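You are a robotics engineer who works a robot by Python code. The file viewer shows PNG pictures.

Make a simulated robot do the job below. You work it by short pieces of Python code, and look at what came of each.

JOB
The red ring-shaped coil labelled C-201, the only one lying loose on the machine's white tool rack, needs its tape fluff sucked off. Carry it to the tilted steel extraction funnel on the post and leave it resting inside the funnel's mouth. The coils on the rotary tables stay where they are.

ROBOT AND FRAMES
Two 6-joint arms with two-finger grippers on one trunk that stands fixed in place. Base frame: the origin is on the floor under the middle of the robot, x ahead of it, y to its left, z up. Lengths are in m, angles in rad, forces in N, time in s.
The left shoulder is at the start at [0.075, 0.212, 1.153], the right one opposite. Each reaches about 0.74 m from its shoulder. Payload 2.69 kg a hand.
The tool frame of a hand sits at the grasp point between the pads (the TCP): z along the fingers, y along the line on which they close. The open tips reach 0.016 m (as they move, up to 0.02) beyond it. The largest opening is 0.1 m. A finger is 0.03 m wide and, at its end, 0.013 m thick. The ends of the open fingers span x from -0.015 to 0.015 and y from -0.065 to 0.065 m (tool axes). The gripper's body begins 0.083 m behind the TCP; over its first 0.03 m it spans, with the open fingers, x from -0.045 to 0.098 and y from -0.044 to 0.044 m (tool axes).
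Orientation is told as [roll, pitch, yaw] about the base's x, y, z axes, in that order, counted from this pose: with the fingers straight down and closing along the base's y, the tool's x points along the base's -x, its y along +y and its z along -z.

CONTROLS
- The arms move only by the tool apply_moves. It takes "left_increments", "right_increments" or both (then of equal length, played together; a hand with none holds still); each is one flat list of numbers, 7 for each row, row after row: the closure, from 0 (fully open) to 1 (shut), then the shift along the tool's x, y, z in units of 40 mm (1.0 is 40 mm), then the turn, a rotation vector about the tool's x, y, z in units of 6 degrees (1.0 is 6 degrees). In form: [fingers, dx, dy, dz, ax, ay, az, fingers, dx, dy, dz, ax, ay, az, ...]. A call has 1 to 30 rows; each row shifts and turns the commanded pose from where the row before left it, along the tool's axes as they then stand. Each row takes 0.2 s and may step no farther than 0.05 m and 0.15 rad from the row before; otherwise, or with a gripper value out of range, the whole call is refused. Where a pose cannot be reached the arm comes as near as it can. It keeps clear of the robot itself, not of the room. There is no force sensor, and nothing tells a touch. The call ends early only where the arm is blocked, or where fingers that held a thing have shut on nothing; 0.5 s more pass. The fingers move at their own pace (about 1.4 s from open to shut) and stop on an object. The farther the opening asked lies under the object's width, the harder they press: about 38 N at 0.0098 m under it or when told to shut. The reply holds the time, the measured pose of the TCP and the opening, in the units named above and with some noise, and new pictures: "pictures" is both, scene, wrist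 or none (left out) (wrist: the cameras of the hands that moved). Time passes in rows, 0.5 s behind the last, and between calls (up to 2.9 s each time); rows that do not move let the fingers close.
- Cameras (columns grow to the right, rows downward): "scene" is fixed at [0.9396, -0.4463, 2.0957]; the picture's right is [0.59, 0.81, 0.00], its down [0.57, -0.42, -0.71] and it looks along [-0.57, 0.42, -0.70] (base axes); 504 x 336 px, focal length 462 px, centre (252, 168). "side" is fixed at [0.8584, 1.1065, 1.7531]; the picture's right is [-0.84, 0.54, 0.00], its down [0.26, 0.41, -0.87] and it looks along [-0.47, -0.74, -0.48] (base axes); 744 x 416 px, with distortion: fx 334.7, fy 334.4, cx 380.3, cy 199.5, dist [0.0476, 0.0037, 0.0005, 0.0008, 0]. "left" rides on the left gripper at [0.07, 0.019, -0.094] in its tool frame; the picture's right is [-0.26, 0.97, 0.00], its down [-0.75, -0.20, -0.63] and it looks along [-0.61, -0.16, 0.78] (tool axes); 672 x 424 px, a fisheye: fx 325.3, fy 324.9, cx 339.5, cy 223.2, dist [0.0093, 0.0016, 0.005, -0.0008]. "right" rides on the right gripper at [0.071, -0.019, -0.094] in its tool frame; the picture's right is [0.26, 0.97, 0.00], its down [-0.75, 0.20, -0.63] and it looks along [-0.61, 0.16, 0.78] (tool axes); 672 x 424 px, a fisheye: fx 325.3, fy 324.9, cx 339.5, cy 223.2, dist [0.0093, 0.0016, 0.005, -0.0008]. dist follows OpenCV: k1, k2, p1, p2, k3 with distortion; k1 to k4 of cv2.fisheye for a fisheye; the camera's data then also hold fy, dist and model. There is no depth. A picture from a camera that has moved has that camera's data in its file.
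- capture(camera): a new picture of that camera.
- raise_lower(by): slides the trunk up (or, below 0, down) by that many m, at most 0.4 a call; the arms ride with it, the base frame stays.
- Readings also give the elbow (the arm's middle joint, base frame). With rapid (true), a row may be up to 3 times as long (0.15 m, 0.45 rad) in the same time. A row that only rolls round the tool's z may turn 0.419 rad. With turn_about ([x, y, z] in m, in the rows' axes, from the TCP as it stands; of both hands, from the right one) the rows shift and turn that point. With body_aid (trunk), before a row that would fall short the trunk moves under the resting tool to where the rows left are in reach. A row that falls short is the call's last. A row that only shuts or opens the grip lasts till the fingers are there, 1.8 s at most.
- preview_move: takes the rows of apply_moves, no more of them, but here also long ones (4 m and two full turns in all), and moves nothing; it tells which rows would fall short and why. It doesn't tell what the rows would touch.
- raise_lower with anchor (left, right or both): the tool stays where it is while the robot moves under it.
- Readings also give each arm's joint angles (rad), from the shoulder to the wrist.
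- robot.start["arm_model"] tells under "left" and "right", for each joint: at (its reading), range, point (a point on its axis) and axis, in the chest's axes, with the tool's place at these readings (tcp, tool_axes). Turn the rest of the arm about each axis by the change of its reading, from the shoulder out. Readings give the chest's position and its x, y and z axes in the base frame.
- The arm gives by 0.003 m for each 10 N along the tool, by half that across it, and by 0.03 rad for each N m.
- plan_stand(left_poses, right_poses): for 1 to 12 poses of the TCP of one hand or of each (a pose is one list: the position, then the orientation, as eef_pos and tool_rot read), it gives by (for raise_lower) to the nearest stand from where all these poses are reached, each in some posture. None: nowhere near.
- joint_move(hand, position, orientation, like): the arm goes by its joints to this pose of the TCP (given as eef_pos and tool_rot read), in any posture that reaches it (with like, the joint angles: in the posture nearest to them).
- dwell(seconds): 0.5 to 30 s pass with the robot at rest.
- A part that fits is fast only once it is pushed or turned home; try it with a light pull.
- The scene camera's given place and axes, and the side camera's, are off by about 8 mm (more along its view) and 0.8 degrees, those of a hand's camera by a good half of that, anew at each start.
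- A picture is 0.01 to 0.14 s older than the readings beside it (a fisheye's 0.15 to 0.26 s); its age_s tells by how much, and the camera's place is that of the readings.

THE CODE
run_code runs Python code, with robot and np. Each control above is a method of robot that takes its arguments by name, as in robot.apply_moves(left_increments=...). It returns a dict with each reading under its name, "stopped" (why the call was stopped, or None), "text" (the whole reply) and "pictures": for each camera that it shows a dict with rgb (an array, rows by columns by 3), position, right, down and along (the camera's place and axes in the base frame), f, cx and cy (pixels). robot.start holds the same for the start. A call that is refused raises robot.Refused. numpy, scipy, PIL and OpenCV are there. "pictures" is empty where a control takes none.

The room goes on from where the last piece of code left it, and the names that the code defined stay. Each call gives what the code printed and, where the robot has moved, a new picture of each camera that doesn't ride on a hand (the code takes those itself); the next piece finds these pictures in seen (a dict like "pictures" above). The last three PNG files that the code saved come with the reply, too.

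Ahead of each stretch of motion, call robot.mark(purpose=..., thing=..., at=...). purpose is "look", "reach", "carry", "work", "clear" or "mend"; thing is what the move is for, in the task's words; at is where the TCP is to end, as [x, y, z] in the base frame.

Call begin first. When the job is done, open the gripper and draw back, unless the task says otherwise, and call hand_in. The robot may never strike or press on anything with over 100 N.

Request:
begin()

```text
The code runs in /workdir/runs/start0.
time_s: 0.0
left_eef_pos: [0.27, 0.2868, 1.2399]
left_tool_rot: [0.0, 0.003, 0.002]
left_grip_width: 0.1
left_joint angles: [0.281, 2.56, 0.0, 1.742, -0.552, 1.693, -2.964]
left_elbow: [0.0536, 0.3693, 1.3928]
right_eef_pos: [0.2784, -0.4321, 1.2402]
right_tool_rot: [-0.003, 0.0, 0.002]
right_grip_width: 0.0998
right_joint angles: [0.408, 2.381, 0.0, 1.723, 2.438, -1.847, 0.23]
right_elbow: [0.0462, -0.4086, 1.3613]
trunk travel left (down, up): [-0.71, 0.23]
chest position: [0.0, 0.0005, 1.1522]
chest axes: [[1.0, 0.0, -0.0001], [0.0, 1.0, 0.0], [0.0001, 0.0, 1.0]]
at 0 s; pictures: scene, side
```

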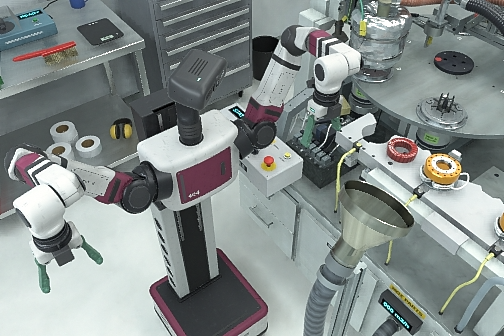

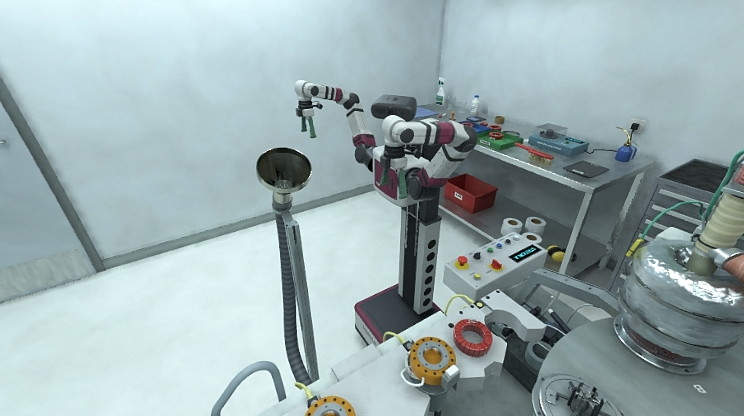

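```python
from PIL import Image
import cv2
print(robot.start.keys())
print(robot.start['arm_model'])
P={}
for c in ['scene','side','left','right']:
    r=robot.capture(camera=c)
    P[c]=r['pictures'][c]
    print(c,{k:v for k,v in P[c].items() if k!='rgb'})
def crop(p,x0,y0,x1,y1,s,fn):
    im=Image.fromarray(p['rgb'][y0:y1,x0:x1]).resize(((x1-x0)*s,(y1-y0)*s),Image.BICUBIC); im.save(fn)
crop(P['scene'],300,100,504,300,5,'a.png')
crop(P['side'],230,120,560,416,4,'b.png')
Image.fromarray(P['left']['rgb']).resize((1344,848),Image.BICUBIC).save('c.png')
```

```text
dict_keys(['stopped', 'text', 'time_s', 'left_eef_pos', 'left_tool_rot', 'left_grip_width', 'left_joint angles', 'left_elbow', 'right_eef_pos', 'right_tool_rot', 'right_grip_width', 'right_joint angles', 'right_elbow', 'trunk travel left (down, up)', 'chest position', 'chest axes', 'pictures', 'arm_model'])
{'left': {'at': [0.28065, 2.55987, 0.0, 1.74254, -0.55222, 1.69314, -2.96357], 'range': [[-1.15192, 2.96706], [-0.40143, 2.56563], [0.0, 0.0], [0.03491, 2.51327], [-2.86234, 2.86234], [-2.00713, 2.00713], [-3.00197, 3.00197]], 'point': [[0.0699, 0.1481, 0.0001], [0.0752, 0.2121, 0.0008], [0.06, 0.2601, 0.0708], [0.051, 0.37, 0.2415], [0.1243, 0.3715, 0.274], [0.2705, 0.2874, 0.2936], [0.2705, 0.2874, 0.2386]], 'axis': [[0.0, -0.9554, -0.2955], [0.9608, -0.0819, 0.2647], [0.0, 0.0, 0.0], [0.2139, 0.8265, -0.5207], [-0.9768, 0.1758, -0.1222], [0.1771, 0.9842, -0.0001], [-0.0002, 0.0001, 1.0]], 'slides': [False, False, False, False, False, False, False], 'tcp': [0.2706, 0.2873, 0.0886], 'tool_axes': [[-1.0, 0.0, -0.0002], [0.0, 1.0, -0.0001], [0.0002, -0.0001, -1.0]]}, 'right': {'at': [0.40911, 2.38045, 0.0, 1.72194, 2.43875, -1.84708, 0.23108], 'range': [[-1.15192, 2.96706], [-0.40143, 2.56563], [0.0, 0.0], [0.03491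, 2.51327], [-2.86234, 2.86234], [-2.00713, 2.00713], [-3.00197, 3.00197]], 'point': [[0.0699, -0.148, 0.0001], [0.0775, -0.2117, 0.0016], [0.0607, -0.2723, 0.0607], [0.0469, -0.4103, 0.2093], [0.1159, -0.4122, 0.25], [0.2789, -0.4321, 0.2937], [0.2789, -0.4322, 0.2387]], 'axis': [[0.0, -0.9553, 0.2956], [-0.9175, -0.1176, -0.3801], [0.0, 0.0, 0.0], [-0.3473, 0.7028, 0.6209], [0.9362, 0.2219, 0.2725], [0.2302, -0.9731, 0.0014], [0.0001, -0.0015, -1.0]], 'slides': [False, False, False, False, False, False, False], 'tcp': [0.2789, -0.4324, 0.0887], 'tool_axes': [[-1.0, -0.0012, -0.0001], [-0.0012, 1.0, -0.0015], [0.0001, -0.0015, -1.0]]}}
scene {'position': array([ 0.9396, -0.4463,  2.0957]), 'right': array([0.5928, 0.8054, 0.    ]), 'down': array([ 0.5675, -0.4177, -0.7095]), 'along': array([-0.5714,  0.4206, -0.7047]), 'f': 461.6, 'cx': 252.0, 'cy': 168.0, 'age_s': 0.025}
side {'position': array([0.8584, 1.1065, 1.7531]), 'right': array([-0.8423,  0.539 ,  0.    ]), 'down': array([ 0.2611,  0.408 , -0.8748]), 'along': array([-0.4716, -0.7369, -0.4844]), 'f': 334.7, 'cx': 380.3, 'cy': 199.5, 'fy': 334.4, 'dist': array([0.0476, 0.0037, 0.0005, 0.0008, 0.    ]), 'model': 'radial', 'age_s': 0.032}
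left {'position': array([0.2002, 0.305 , 1.3361]), 'right': array([2.579e-01, 9.662e-01, 3.000e-04]), 'down': array([ 0.75  , -0.2005,  0.6303]), 'along': array([ 0.609 , -0.1623, -0.7763]), 'f': 325.3, 'cx': 339.5, 'cy': 223.2, 'fy': 324.9, 'dist': array([ 0.0093,  0.0016,  0.005 , -0.0008]), 'model': 'fisheye', 'age_s': 0.207}
right {'position': array([ 0.2089, -0.4508,  1.3354]), 'right': array([-0.2587,  0.966 , -0.0012]), 'down': array([0.7515, 0.202 , 0.6281]), 'along': array([ 0.607 ,  0.1616, -0.7782]), 'f': 325.3, 'cx': 339.5, 'cy': 223.2, 'fy': 324.9, 'dist': array([ 0.0093,  0.0016,  0.005 , -0.0008]), 'model': 'fisheye', 'age_s': 0.187}
at 0 s; pictures: a.png, b.png, c.png
```

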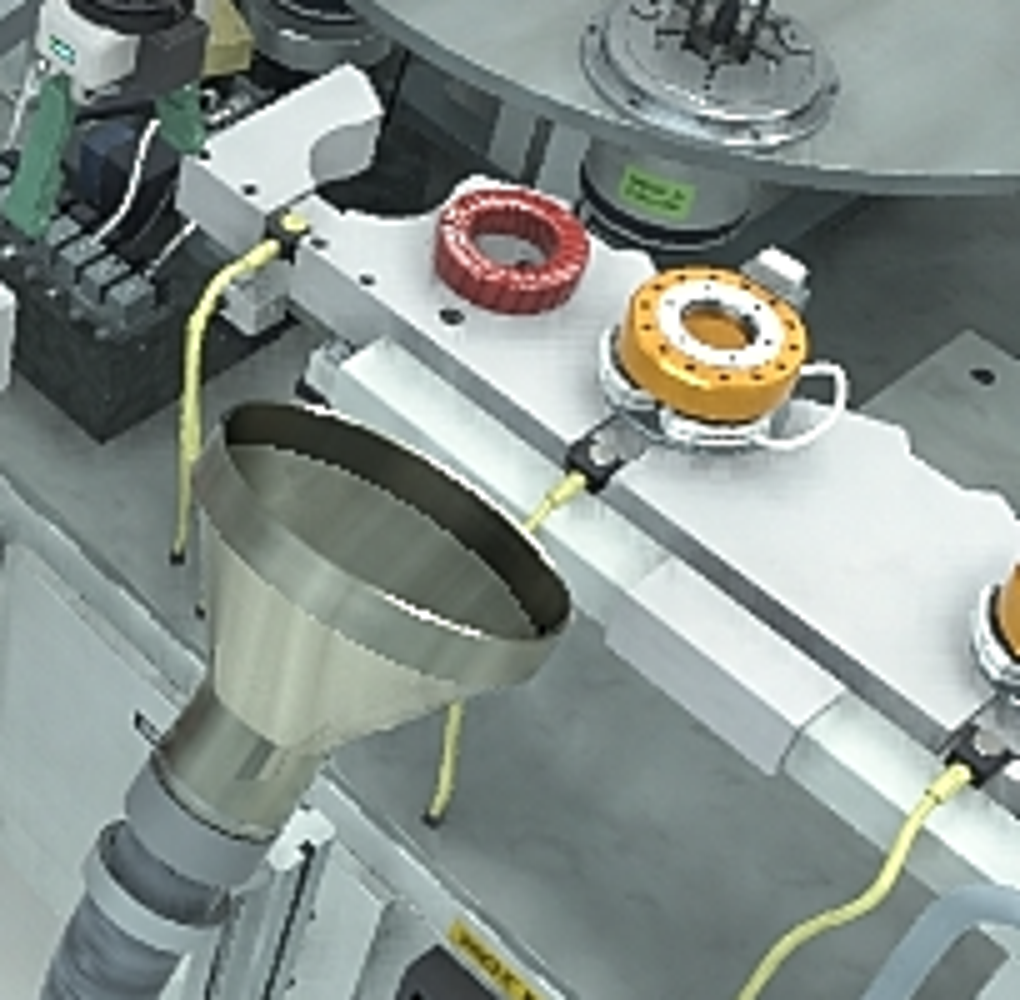

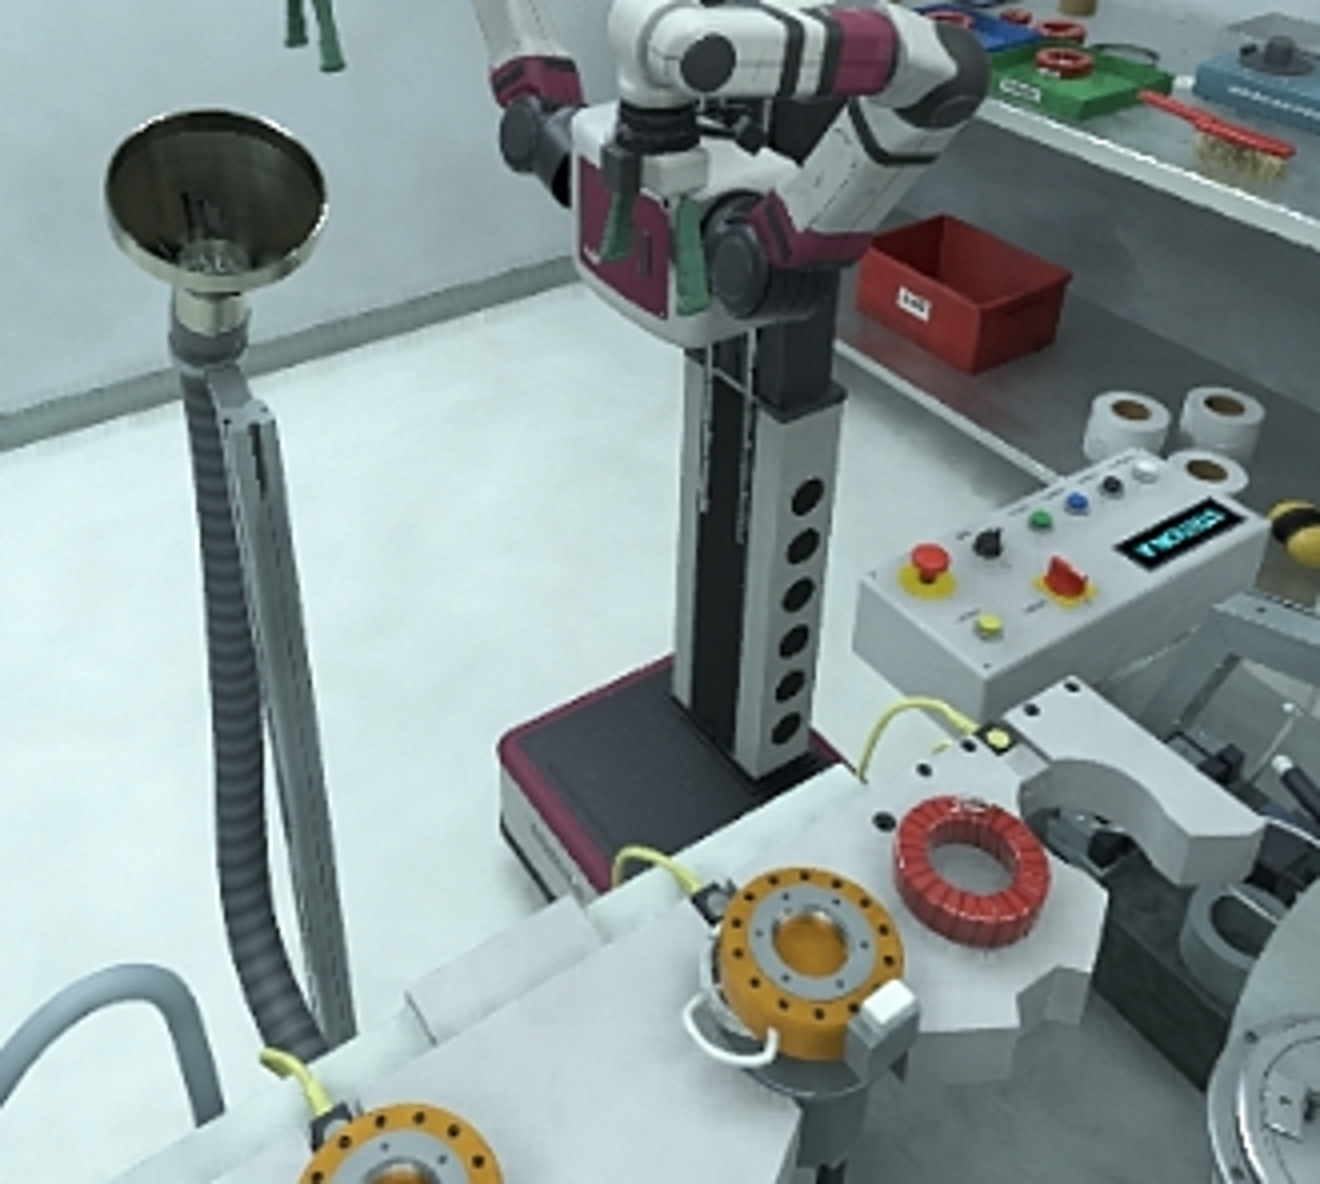

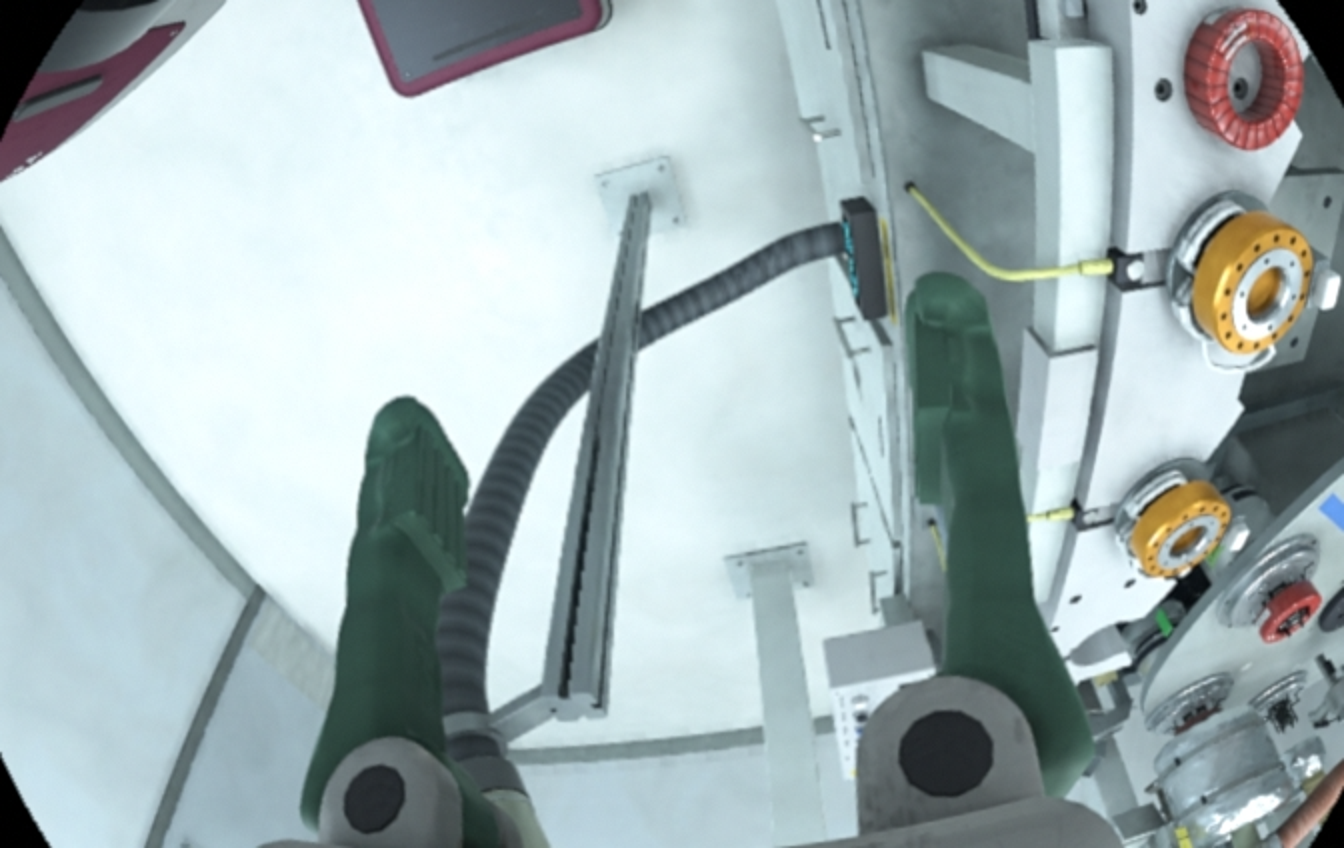

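```python
def KK(p): return np.array([[p['f'],0,p['cx']],[0,p.get('fy',p['f']),p['cy']],[0,0,1.]])
def RR(p): return np.array([p['right'],p['down'],p['along']],float)
def ray(p,u,v):
    pt=np.array([[[u,v]]],float)
    m=p.get('model')
    if m=='fisheye':
        x=(u-p['cx'])/p['f'];y=(v-p['cy'])/p['fy'];td=np.hypot(x,y);t=td;k=p['dist']
        for i in range(20): t=td/(1+k[0]*t**2+k[1]*t**4+k[2]*t**6+k[3]*t**8)
        d=np.array([np.sin(t)*x/td,np.sin(t)*y/td,np.cos(t)])
    else:
        x,y=cv2.undistortPoints(pt,KK(p),np.array(p['dist'],float) if m else None)[0,0]
        d=np.array([x,y,1])
    d=RR(p).T@d
    return np.array(p['position'],float),d/np.linalg.norm(d)
def proj(p,X):
    X=np.atleast_2d(X).astype(float)
    c=(X-p['position'])@RR(p).T
    m=p.get('model')
    if m=='fisheye':
        r=np.hypot(c[:,0],c[:,1]);t=np.arctan2(r,c[:,2]);k=p['dist']
        td=t*(1+k[0]*t**2+k[1]*t**4+k[2]*t**6+k[3]*t**8)
        return np.stack([p['cx']+p['f']*td*c[:,0]/r,p['cy']+p['fy']*td*c[:,1]/r],1)
    return cv2.projectPoints(c.reshape(-1,1,3),np.zeros(3),np.zeros(3),KK(p),np.array(p['dist'],float) if m else None)[0].reshape(-1,2)
def tri(obs):
    A=np.zeros((3,3));b=np.zeros(3);L=[]
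    for p,u,v in obs:
        o,d=ray(p,u,v);M=np.eye(3)-np.outer(d,d);A+=M;b+=M@o;L.append((o,M))
    X=np.linalg.solve(A,b)
    return X,[round(float(np.linalg.norm(M@(X-o))),4) for o,M in L]
np.set_printoptions(precision=4,suppress=True)
sc=(P['scene'],300+513/5-.5,100+240/5-.5); sd=(P['side'],230+973/4-.5,120+860/4-.5); lf=(P['left'],1253/2-.5,78/2-.5)
print(tri([sc,sd,lf]),tri([sc,sd]),tri([sd,lf]),tri([sc,lf]))
print('funnel',tri([(P['scene'],300+395/5-.5,100+520/5-.5),(P['side'],230+216/4-.5,120+193/4-.5)]))
crop(P['side'],240,135,330,235,10,'a.png')
crop(P['side'],440,305,510,370,14,'b.png')
Image.fromarray(P['right']['rgb']).resize((1344,848),Image.BICUBIC).save('c.png')
```

```text
(array([0.282 , 0.7011, 0.9677]), [0.0214, 0.011, 0.0141]) (array([0.2866, 0.7067, 0.9797]), [0.0142, 0.0142]) (array([0.2838, 0.6961, 0.9524]), [0.0006, 0.0006]) (array([0.2794, 0.6879, 0.9839]), [0.0164, 0.0164])
funnel (array([0.5895, 0.1516, 1.3454]), [0.0098, 0.0098])
at 0 s; pictures: a.png, b.png, c.png
```

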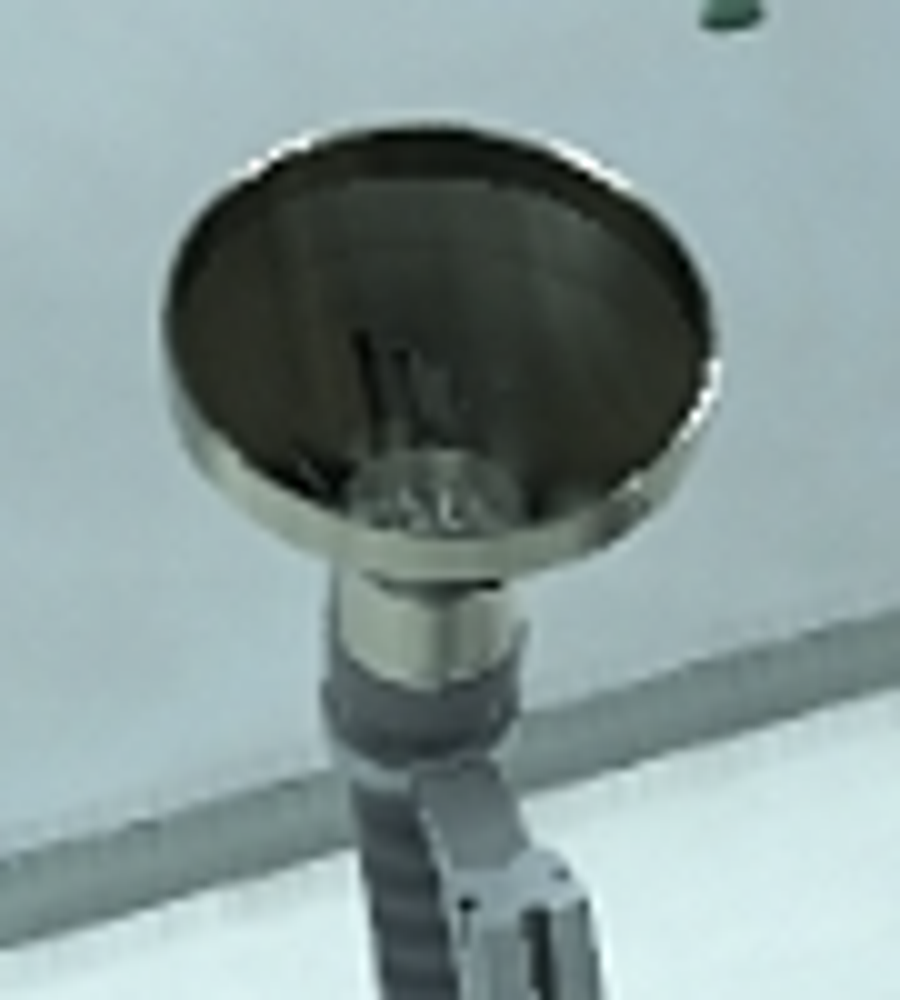

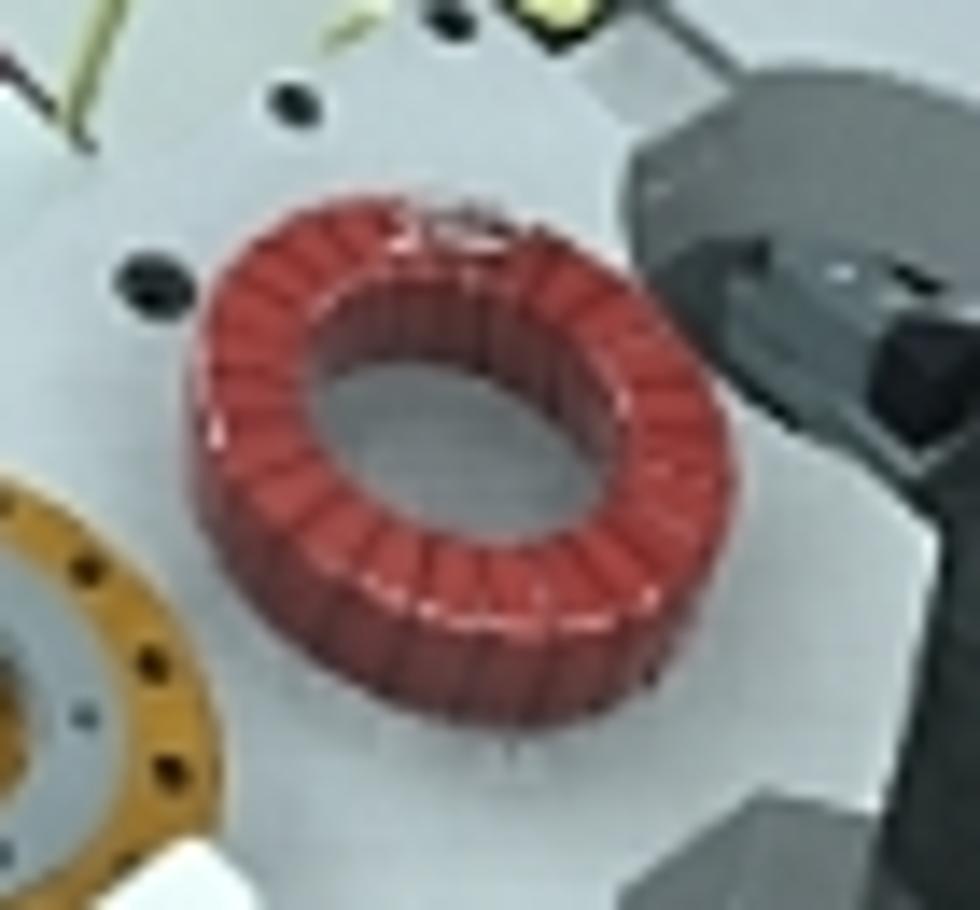

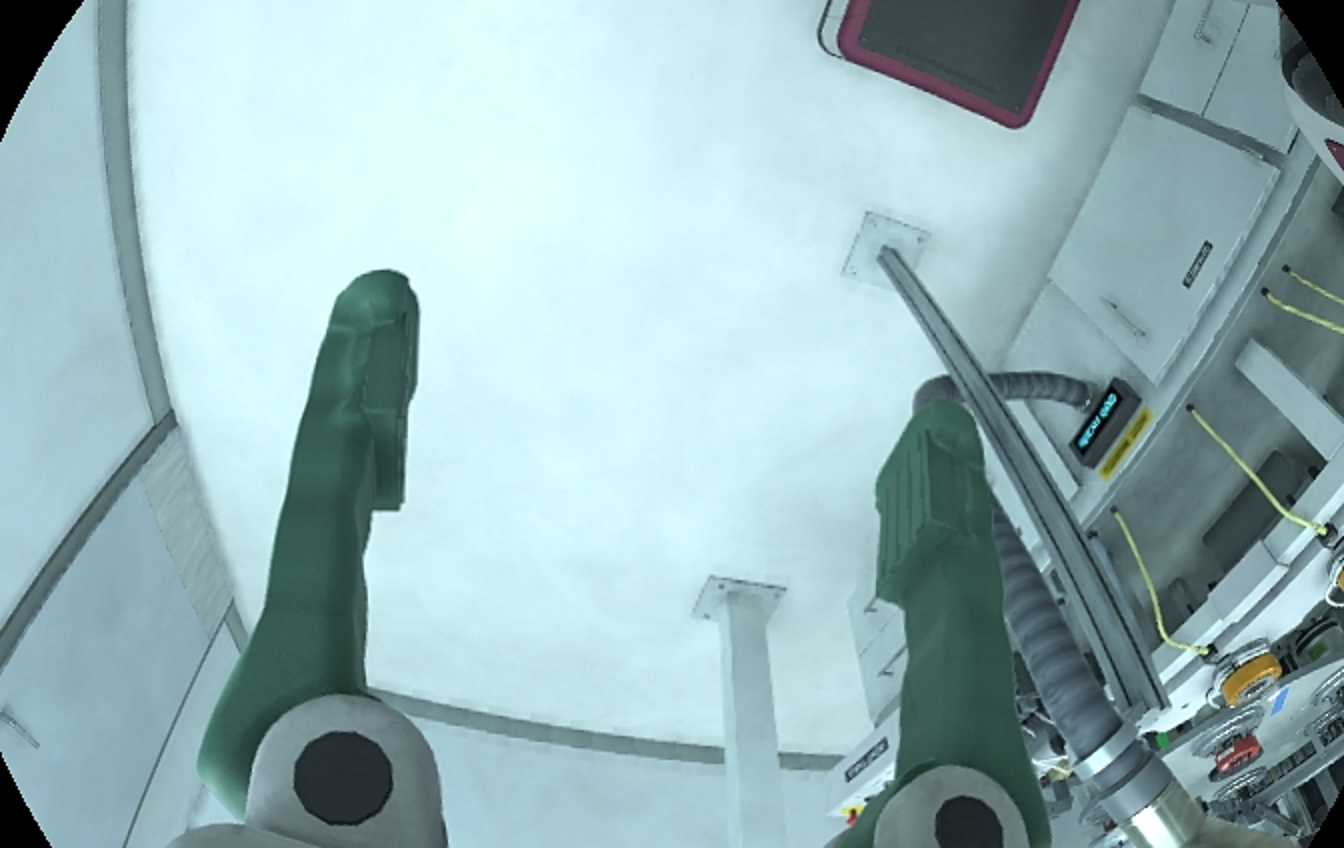

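```python
from PIL import ImageDraw
def avg(c,n=6):
    L=[robot.capture(camera=c)['pictures'][c] for i in range(n)]
    p=dict(L[-1]);p['rgb']=np.mean([l['rgb'].astype(float) for l in L],0).astype(np.uint8)
    for k in ['position','right','down','along']: p[k]=np.mean([l[k] for l in L],0)
    return p
for c in P: P[c]=avg(c)
def gcrop(p,x0,y0,x1,y1,s,fn=None,step=10,pts=None,curves=None):
    im=Image.fromarray(p['rgb'][y0:y1,x0:x1]).resize(((x1-x0)*s,(y1-y0)*s),Image.LANCZOS)
    d=ImageDraw.Draw(im)
    for x in range((x0+step-1)//step*step,x1,step):
        X=(x-x0+.5)*s; d.line([X,0,X,8],fill=(255,0,255)); d.text((X+2,8),str(x),fill=(255,0,255))
        for y in range((y0+step-1)//step*step,y1,step):
            Y=(y-y0+.5)*s; d.rectangle([X-.5,Y-.5,X+.5,Y+.5],fill=(255,0,255))
    for y in range((y0+step-1)//step*step,y1,step):
        Y=(y-y0+.5)*s; d.line([0,Y,8,Y],fill=(255,0,255)); d.text((10,Y-5),str(y),fill=(255,0,255))
    if pts is not None:
        for u,v in pts:
            X=(u-x0+.5)*s;Y=(v-y0+.5)*s; d.line([X-5,Y,X+5,Y],fill=(255,255,0)); d.line([X,Y-5,X,Y+5],fill=(255,255,0))
    if curves is not None:
        for i,cv in enumerate(curves):
            d.line([((u-x0+.5)*s,(v-y0+.5)*s) for u,v in cv],fill=[(0,255,255),(0,255,0),(255,128,0),(0,90,255)][i%4])
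    if fn: im.save(fn)
    return im
tips=np.array([[0.2706,0.2873+s*0.057,1.240-0.016] for s in(-1,1)]+[[0.2789,-0.4324+s*0.057,1.240-0.016] for s in(-1,1)])
print(proj(P['scene'],tips),proj(P['side'],tips))
gcrop(P['scene'],290,100,504,336,6,'a.png',pts=proj(P['scene'],tips))
gcrop(P['scene'],0,130,300,336,5,'b.png',pts=proj(P['scene'],tips))
gcrop(P['side'],240,90,460,260,6,'c.png',pts=proj(P['side'],tips))
```

```text
[[305.4516 152.2178]
 [335.4116 136.2491]
 [ 49.8654 291.9836]
 [100.8369 264.6497]] [[386.7818 185.8564]
 [406.0687 199.0136]
 [307.0435 132.6954]
 [316.0224 138.9055]]
at 0 s; pictures: a.png, b.png, c.png
```

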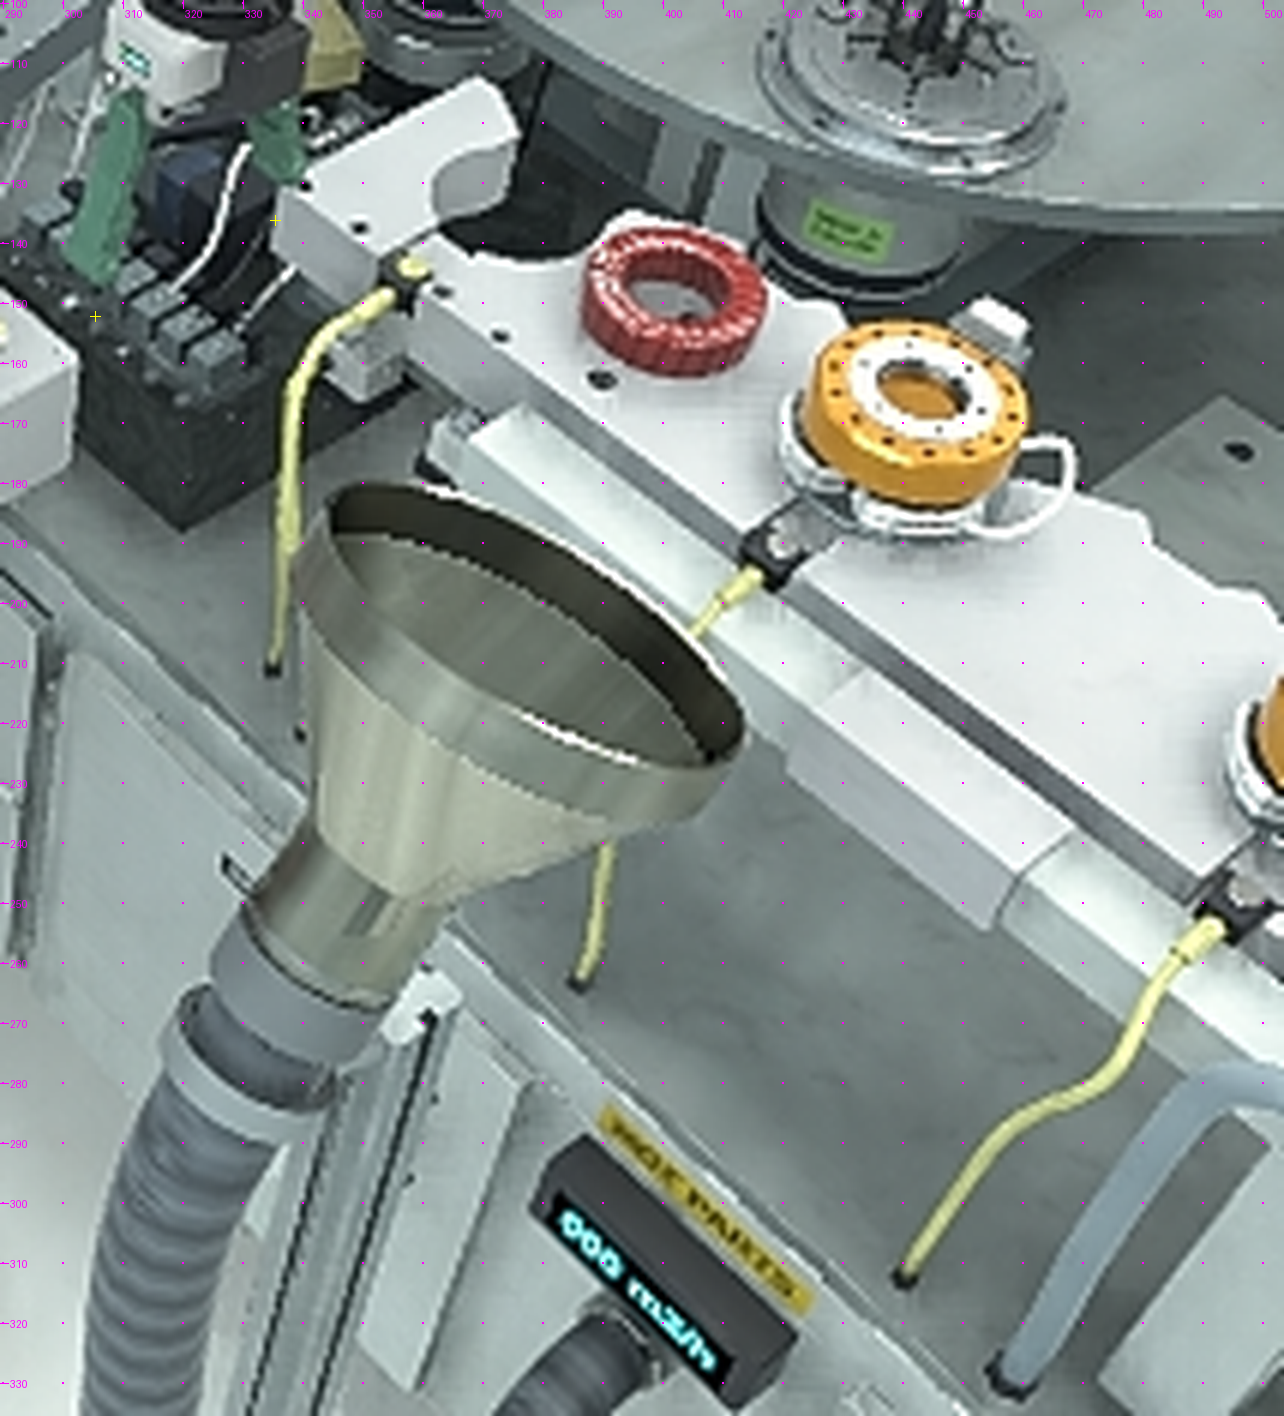

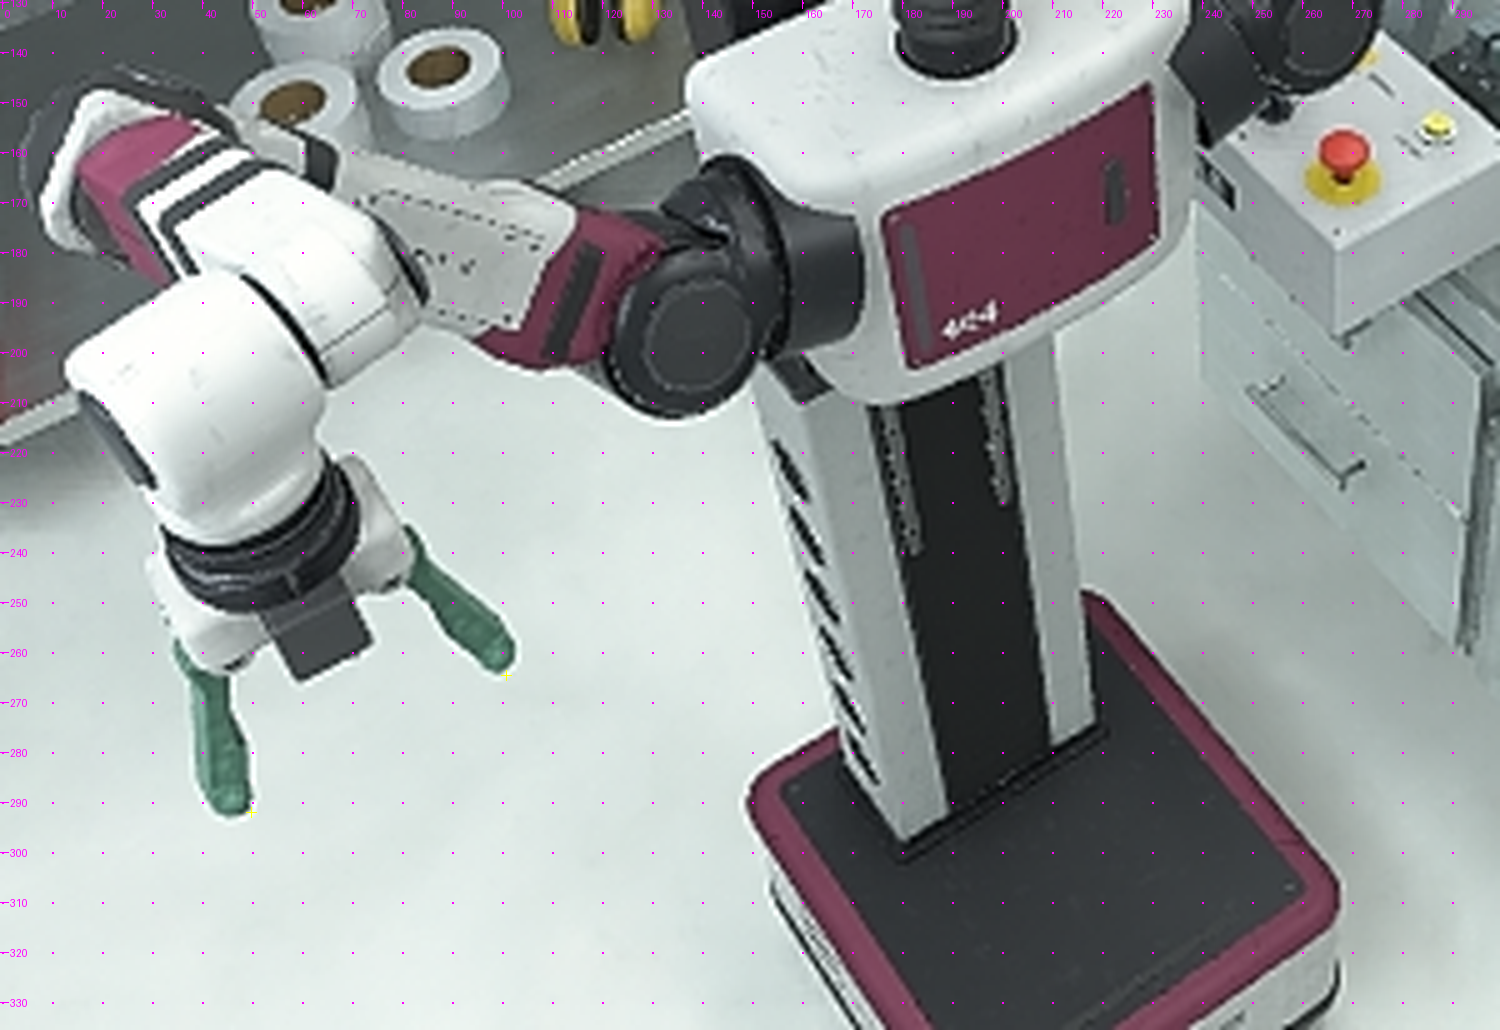

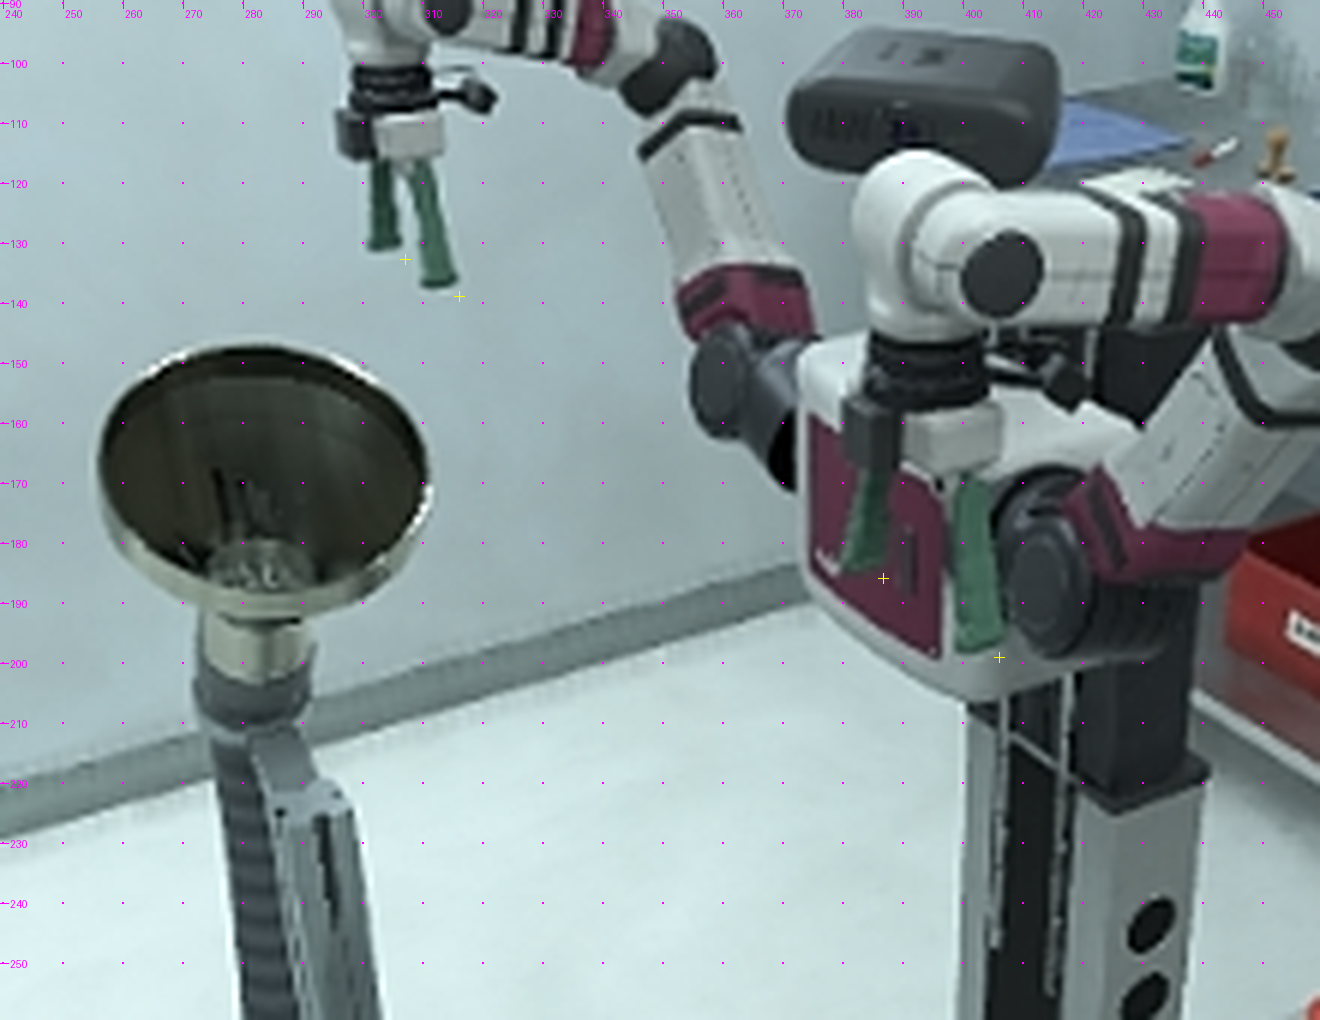

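```python
gcrop(P['side'],290,230,560,416,5,'a.png')
gcrop(P['left'],400,0,672,320,4,'b.png',step=20)
gcrop(P['right'],480,100,672,424,4,'c.png',step=20)
```

```text
at 0 s; pictures: a.png, b.png, c.png
```

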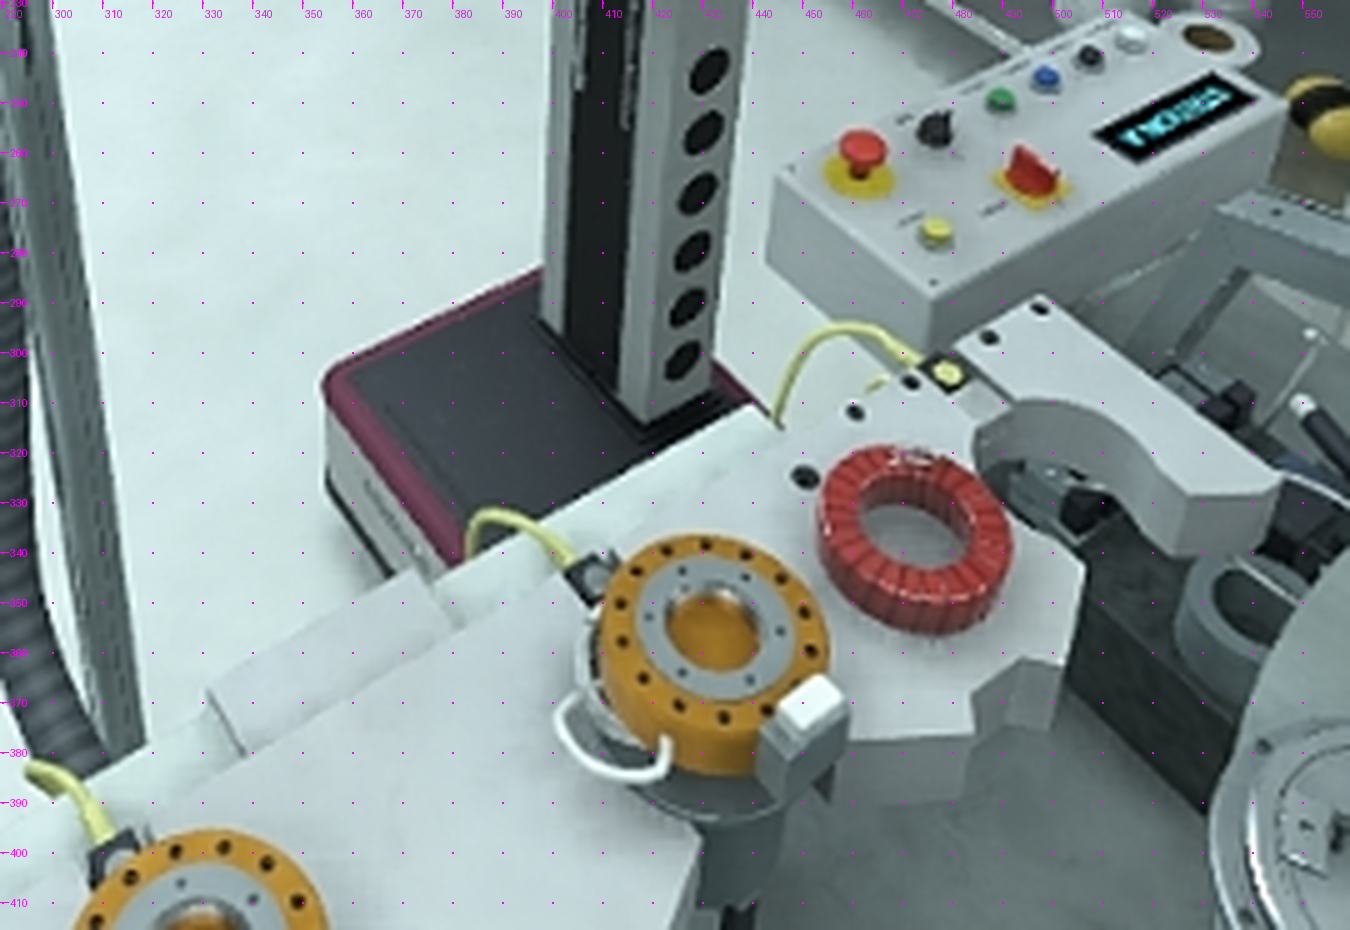

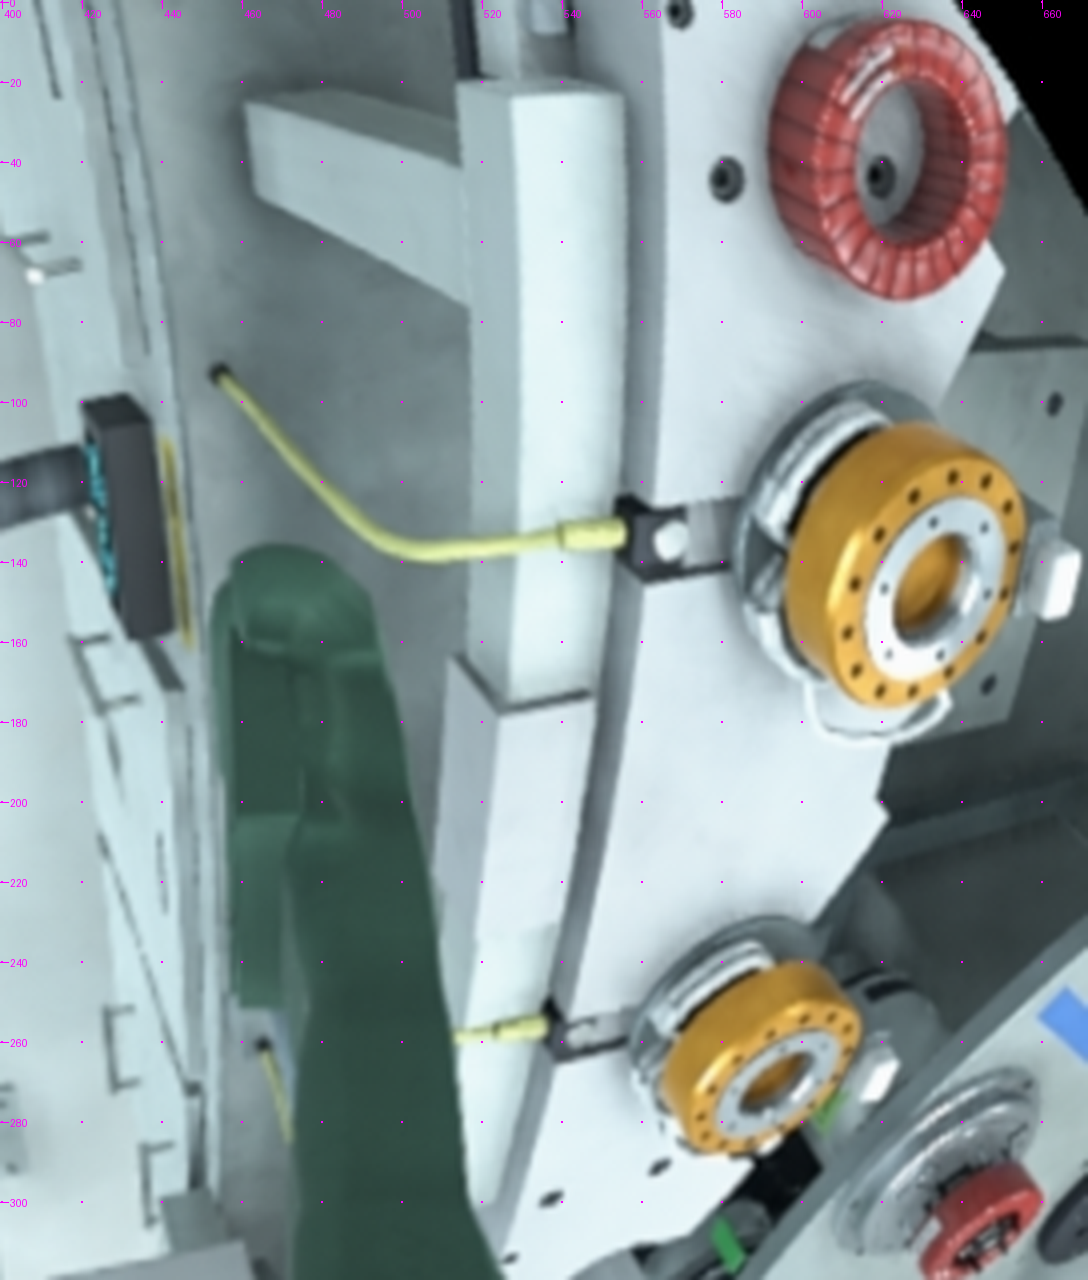

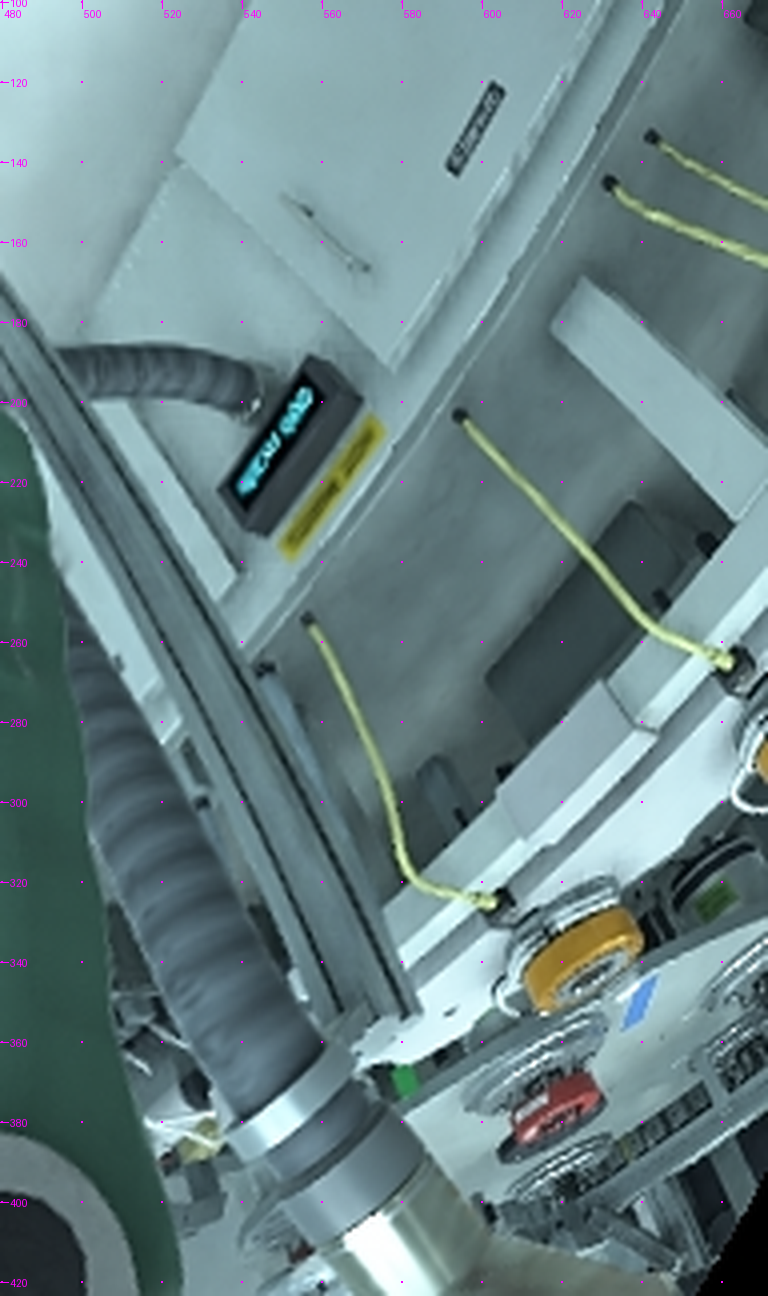

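```python
from scipy.optimize import least_squares
from scipy.spatial.transform import Rotation as Ro
def cv_(c,x0,y0,s): return lambda X,Y:(c,x0+X/s-.5,y0+Y/s-.5)
sa=cv_('scene',290,100,6);sb=cv_('scene',0,130,5);dc=cv_('side',240,90,6);da=cv_('side',290,230,5);lb=cv_('left',400,0,4);rc=cv_('right',480,100,4);l2=cv_('left',0,0,2);r2=cv_('right',0,0,2)
F={'h1':[sa(601,379),da(805,476),lb(727,179)],'h2':[sa(501,336),da(855,412),lb(679,11)],'h3':[sa(443,291),da(911,382)],
'h4':[sa(360,228),da(989,337)],'h5':[sa(305,186),da(1040,308)],'lamp':[sa(412,265),da(947,373)],
'or':[sa(921,387),da(714,626),lb(936,589)],'wb':[sa(997,319),da(811,703),lb(1058,578)],'dot':[sa(786,540),da(596,578),lb(672,541)],
'c1':[sa(579,984),lb(219,373),rc(460,415)],'c2':[sa(905,1278),lb(263,1044),rc(308,620)],'c0':[sa(273,669),rc(652,137)],'c0b':[sa(300,735),rc(609,183)],
'es':[sb(1345,148),da(863,146)],'yb':[sb(1438,123),da(936,229)],'sl':[sa(826,708),da(415,572),lb(503,710),rc(608,680)],
'f1':[l2(597,176),r2(866,210)],'f2':[l2(668,156),r2(931,233)],
't0':[sa(92,273),dc(862,570)],'t1':[sa(281,175),dc(980,648)],'t2':[sb(231,803),dc(384,248)],'t3':[sb(499,660),dc(438,286)]}
known={'t%d'%i:tips[i] for i in range(4)}
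def adj(p,x):
    q=dict(p);R=Ro.from_rotvec(x[3:]).as_matrix()
    q['position']=p['position']+RR(p).T@x[:3]
    M=R@RR(p);q['right'],q['down'],q['along']=M
    return q
def bundle(F,P,mount,known,extra=None):
    cams=['scene','side','left','right'];names=list(F)
    X0=np.array([tri([(P[c],u,v) for c,u,v in F[n]])[0] for n in names])
    def unpack(x):
        C={c:x[6*i:6*i+6] for i,c in enumerate(cams)}
        return C,{k:adj(P[k],C[mount.get(k,k)]) for k in P},dict(zip(names,x[24:].reshape(-1,3)))
    def res(x):
        C,Q,X=unpack(x);r=[]
        for c in cams:
            s=1 if c in('scene','side') else .55
            r+=list(C[c]/(s*np.array([.005,.005,.008,.008,.008,.008])))
        for n in names:
            for c,u,v in F[n]: r+=list((proj(Q[c],X[n])[0]-[u,v])/(1. if n in known else .5))
            if n in known: r+=list((X[n]-known[n])/.002)
        if extra: r+=extra(X)
        return np.array(r)
    s=least_squares(res,np.r_[np.zeros(24),X0.ravel()],loss='soft_l1',f_scale=2,x_scale=.01)
    C,Q,X=unpack(s.x)
    for n in names: print(n,X[n],[np.round(proj(Q[c],X[n])[0]-[u,v],1).tolist() for c,u,v in F[n]])
    print(C)
    return C,Q,X
ex=lambda X:[(X['f1'][2]-.008)/.005,(X['f2'][2]-.008)/.005,(X['h1'][2]-X['h2'][2])/.001,(X['c1'][2]-X['c2'][2])/.001,(X['c1'][2]-X['c0'][2])/.001]
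C,Q,X=bundle(F,P,{},known,ex)
gcrop(P['scene'],315,170,425,290,10,'a.png')
gcrop(P['side'],245,138,325,228,12,'b.png')
```

```text
h1 [0.292  0.6343 0.929 ] [[0.0, 0.3], [-0.0, -0.0], [0.1, -0.1]]
h2 [0.2312 0.6145 0.9289] [[-0.1, 0.3], [-0.2, -0.0], [0.2, -0.1]]
h3 [0.1829 0.6165 0.9297] [[0.0, 0.1], [0.1, -0.0]]
h4 [0.1119 0.6171 0.9309] [[-0.0, -0.1], [-0.1, 0.1]]
h5 [0.0631 0.6176 0.9316] [[-0.0, -0.1], [-0.1, 0.1]]
lamp [0.1539 0.6212 0.9263] [[0.1, 0.3], [0.2, -0.2]]
or [0.4382 0.7132 0.9909] [[0.5, 0.3], [0.0, -0.3], [0.0, -0.2]]
wb [0.434  0.7763 1.0045] [[-0.3, 0.0], [0.0, 0.1], [0.1, 0.1]]
dot [0.4388 0.6205 0.9253] [[0.0, 0.7], [-0.0, -0.2], [0.3, -0.1]]
c1 [0.4601 0.5165 0.6174] [[-0.3, -1.3], [0.2, 2.1], [-0.1, -1.2]]
c2 [0.7138 0.5239 0.6177] [[4.2, -0.4], [-1.5, -77.8], [-0.3, 0.7]]
c0 [0.1699 0.5395 0.6174] [[0.0, -0.5], [-0.4, 0.0]]
c0b [0.2237 0.5108 0.6235] [[0.0, -0.6], [-0.5, 0.1]]
es [-0.0466  0.361   0.8456] [[0.1, 0.1], [0.1, -0.1]]
yb [-0.0415  0.4503  0.8245] [[0.0, 0.1], [0.1, -0.1]]
sl [0.5183 0.5528 0.9073] [[-1.7, 0.7], [-0.2, 0.8], [-0.1, -0.2], [4.1, 7.0]]
f1 [0.5054 0.0486 0.0031] [[-0.2, 0.4], [0.5, -0.2]]
f2 [0.5017 0.2056 0.0135] [[0.5, 0.3], [-0.2, -0.8]]
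t0 [0.2705 0.2293 1.2238] [[0.6, -0.1], [0.4, 0.0]]
t1 [0.2709 0.3442 1.224 ] [[-0.2, -0.4], [-0.1, 0.3]]
t2 [ 0.2793 -0.49    1.224 ] [[0.2, -0.2], [0.3, 0.1]]
t3 [ 0.2798 -0.3746  1.2237] [[-0.7, -0.2], [0.3, 0.2]]
{'scene': array([-0.0007,  0.0063,  0.0234,  0.0094, -0.0016, -0.0106]), 'side': array([ 0.0002,  0.0009, -0.0001,  0.0032, -0.0095,  0.0044]), 'left': array([ 0.0029, -0.0027, -0.0064,  0.0035, -0.002 ,  0.0031]), 'right': array([-0.0016,  0.0015, -0.0146,  0.0002, -0.0006, -0.0045])}
at 0 s; pictures: a.png, b.png
```

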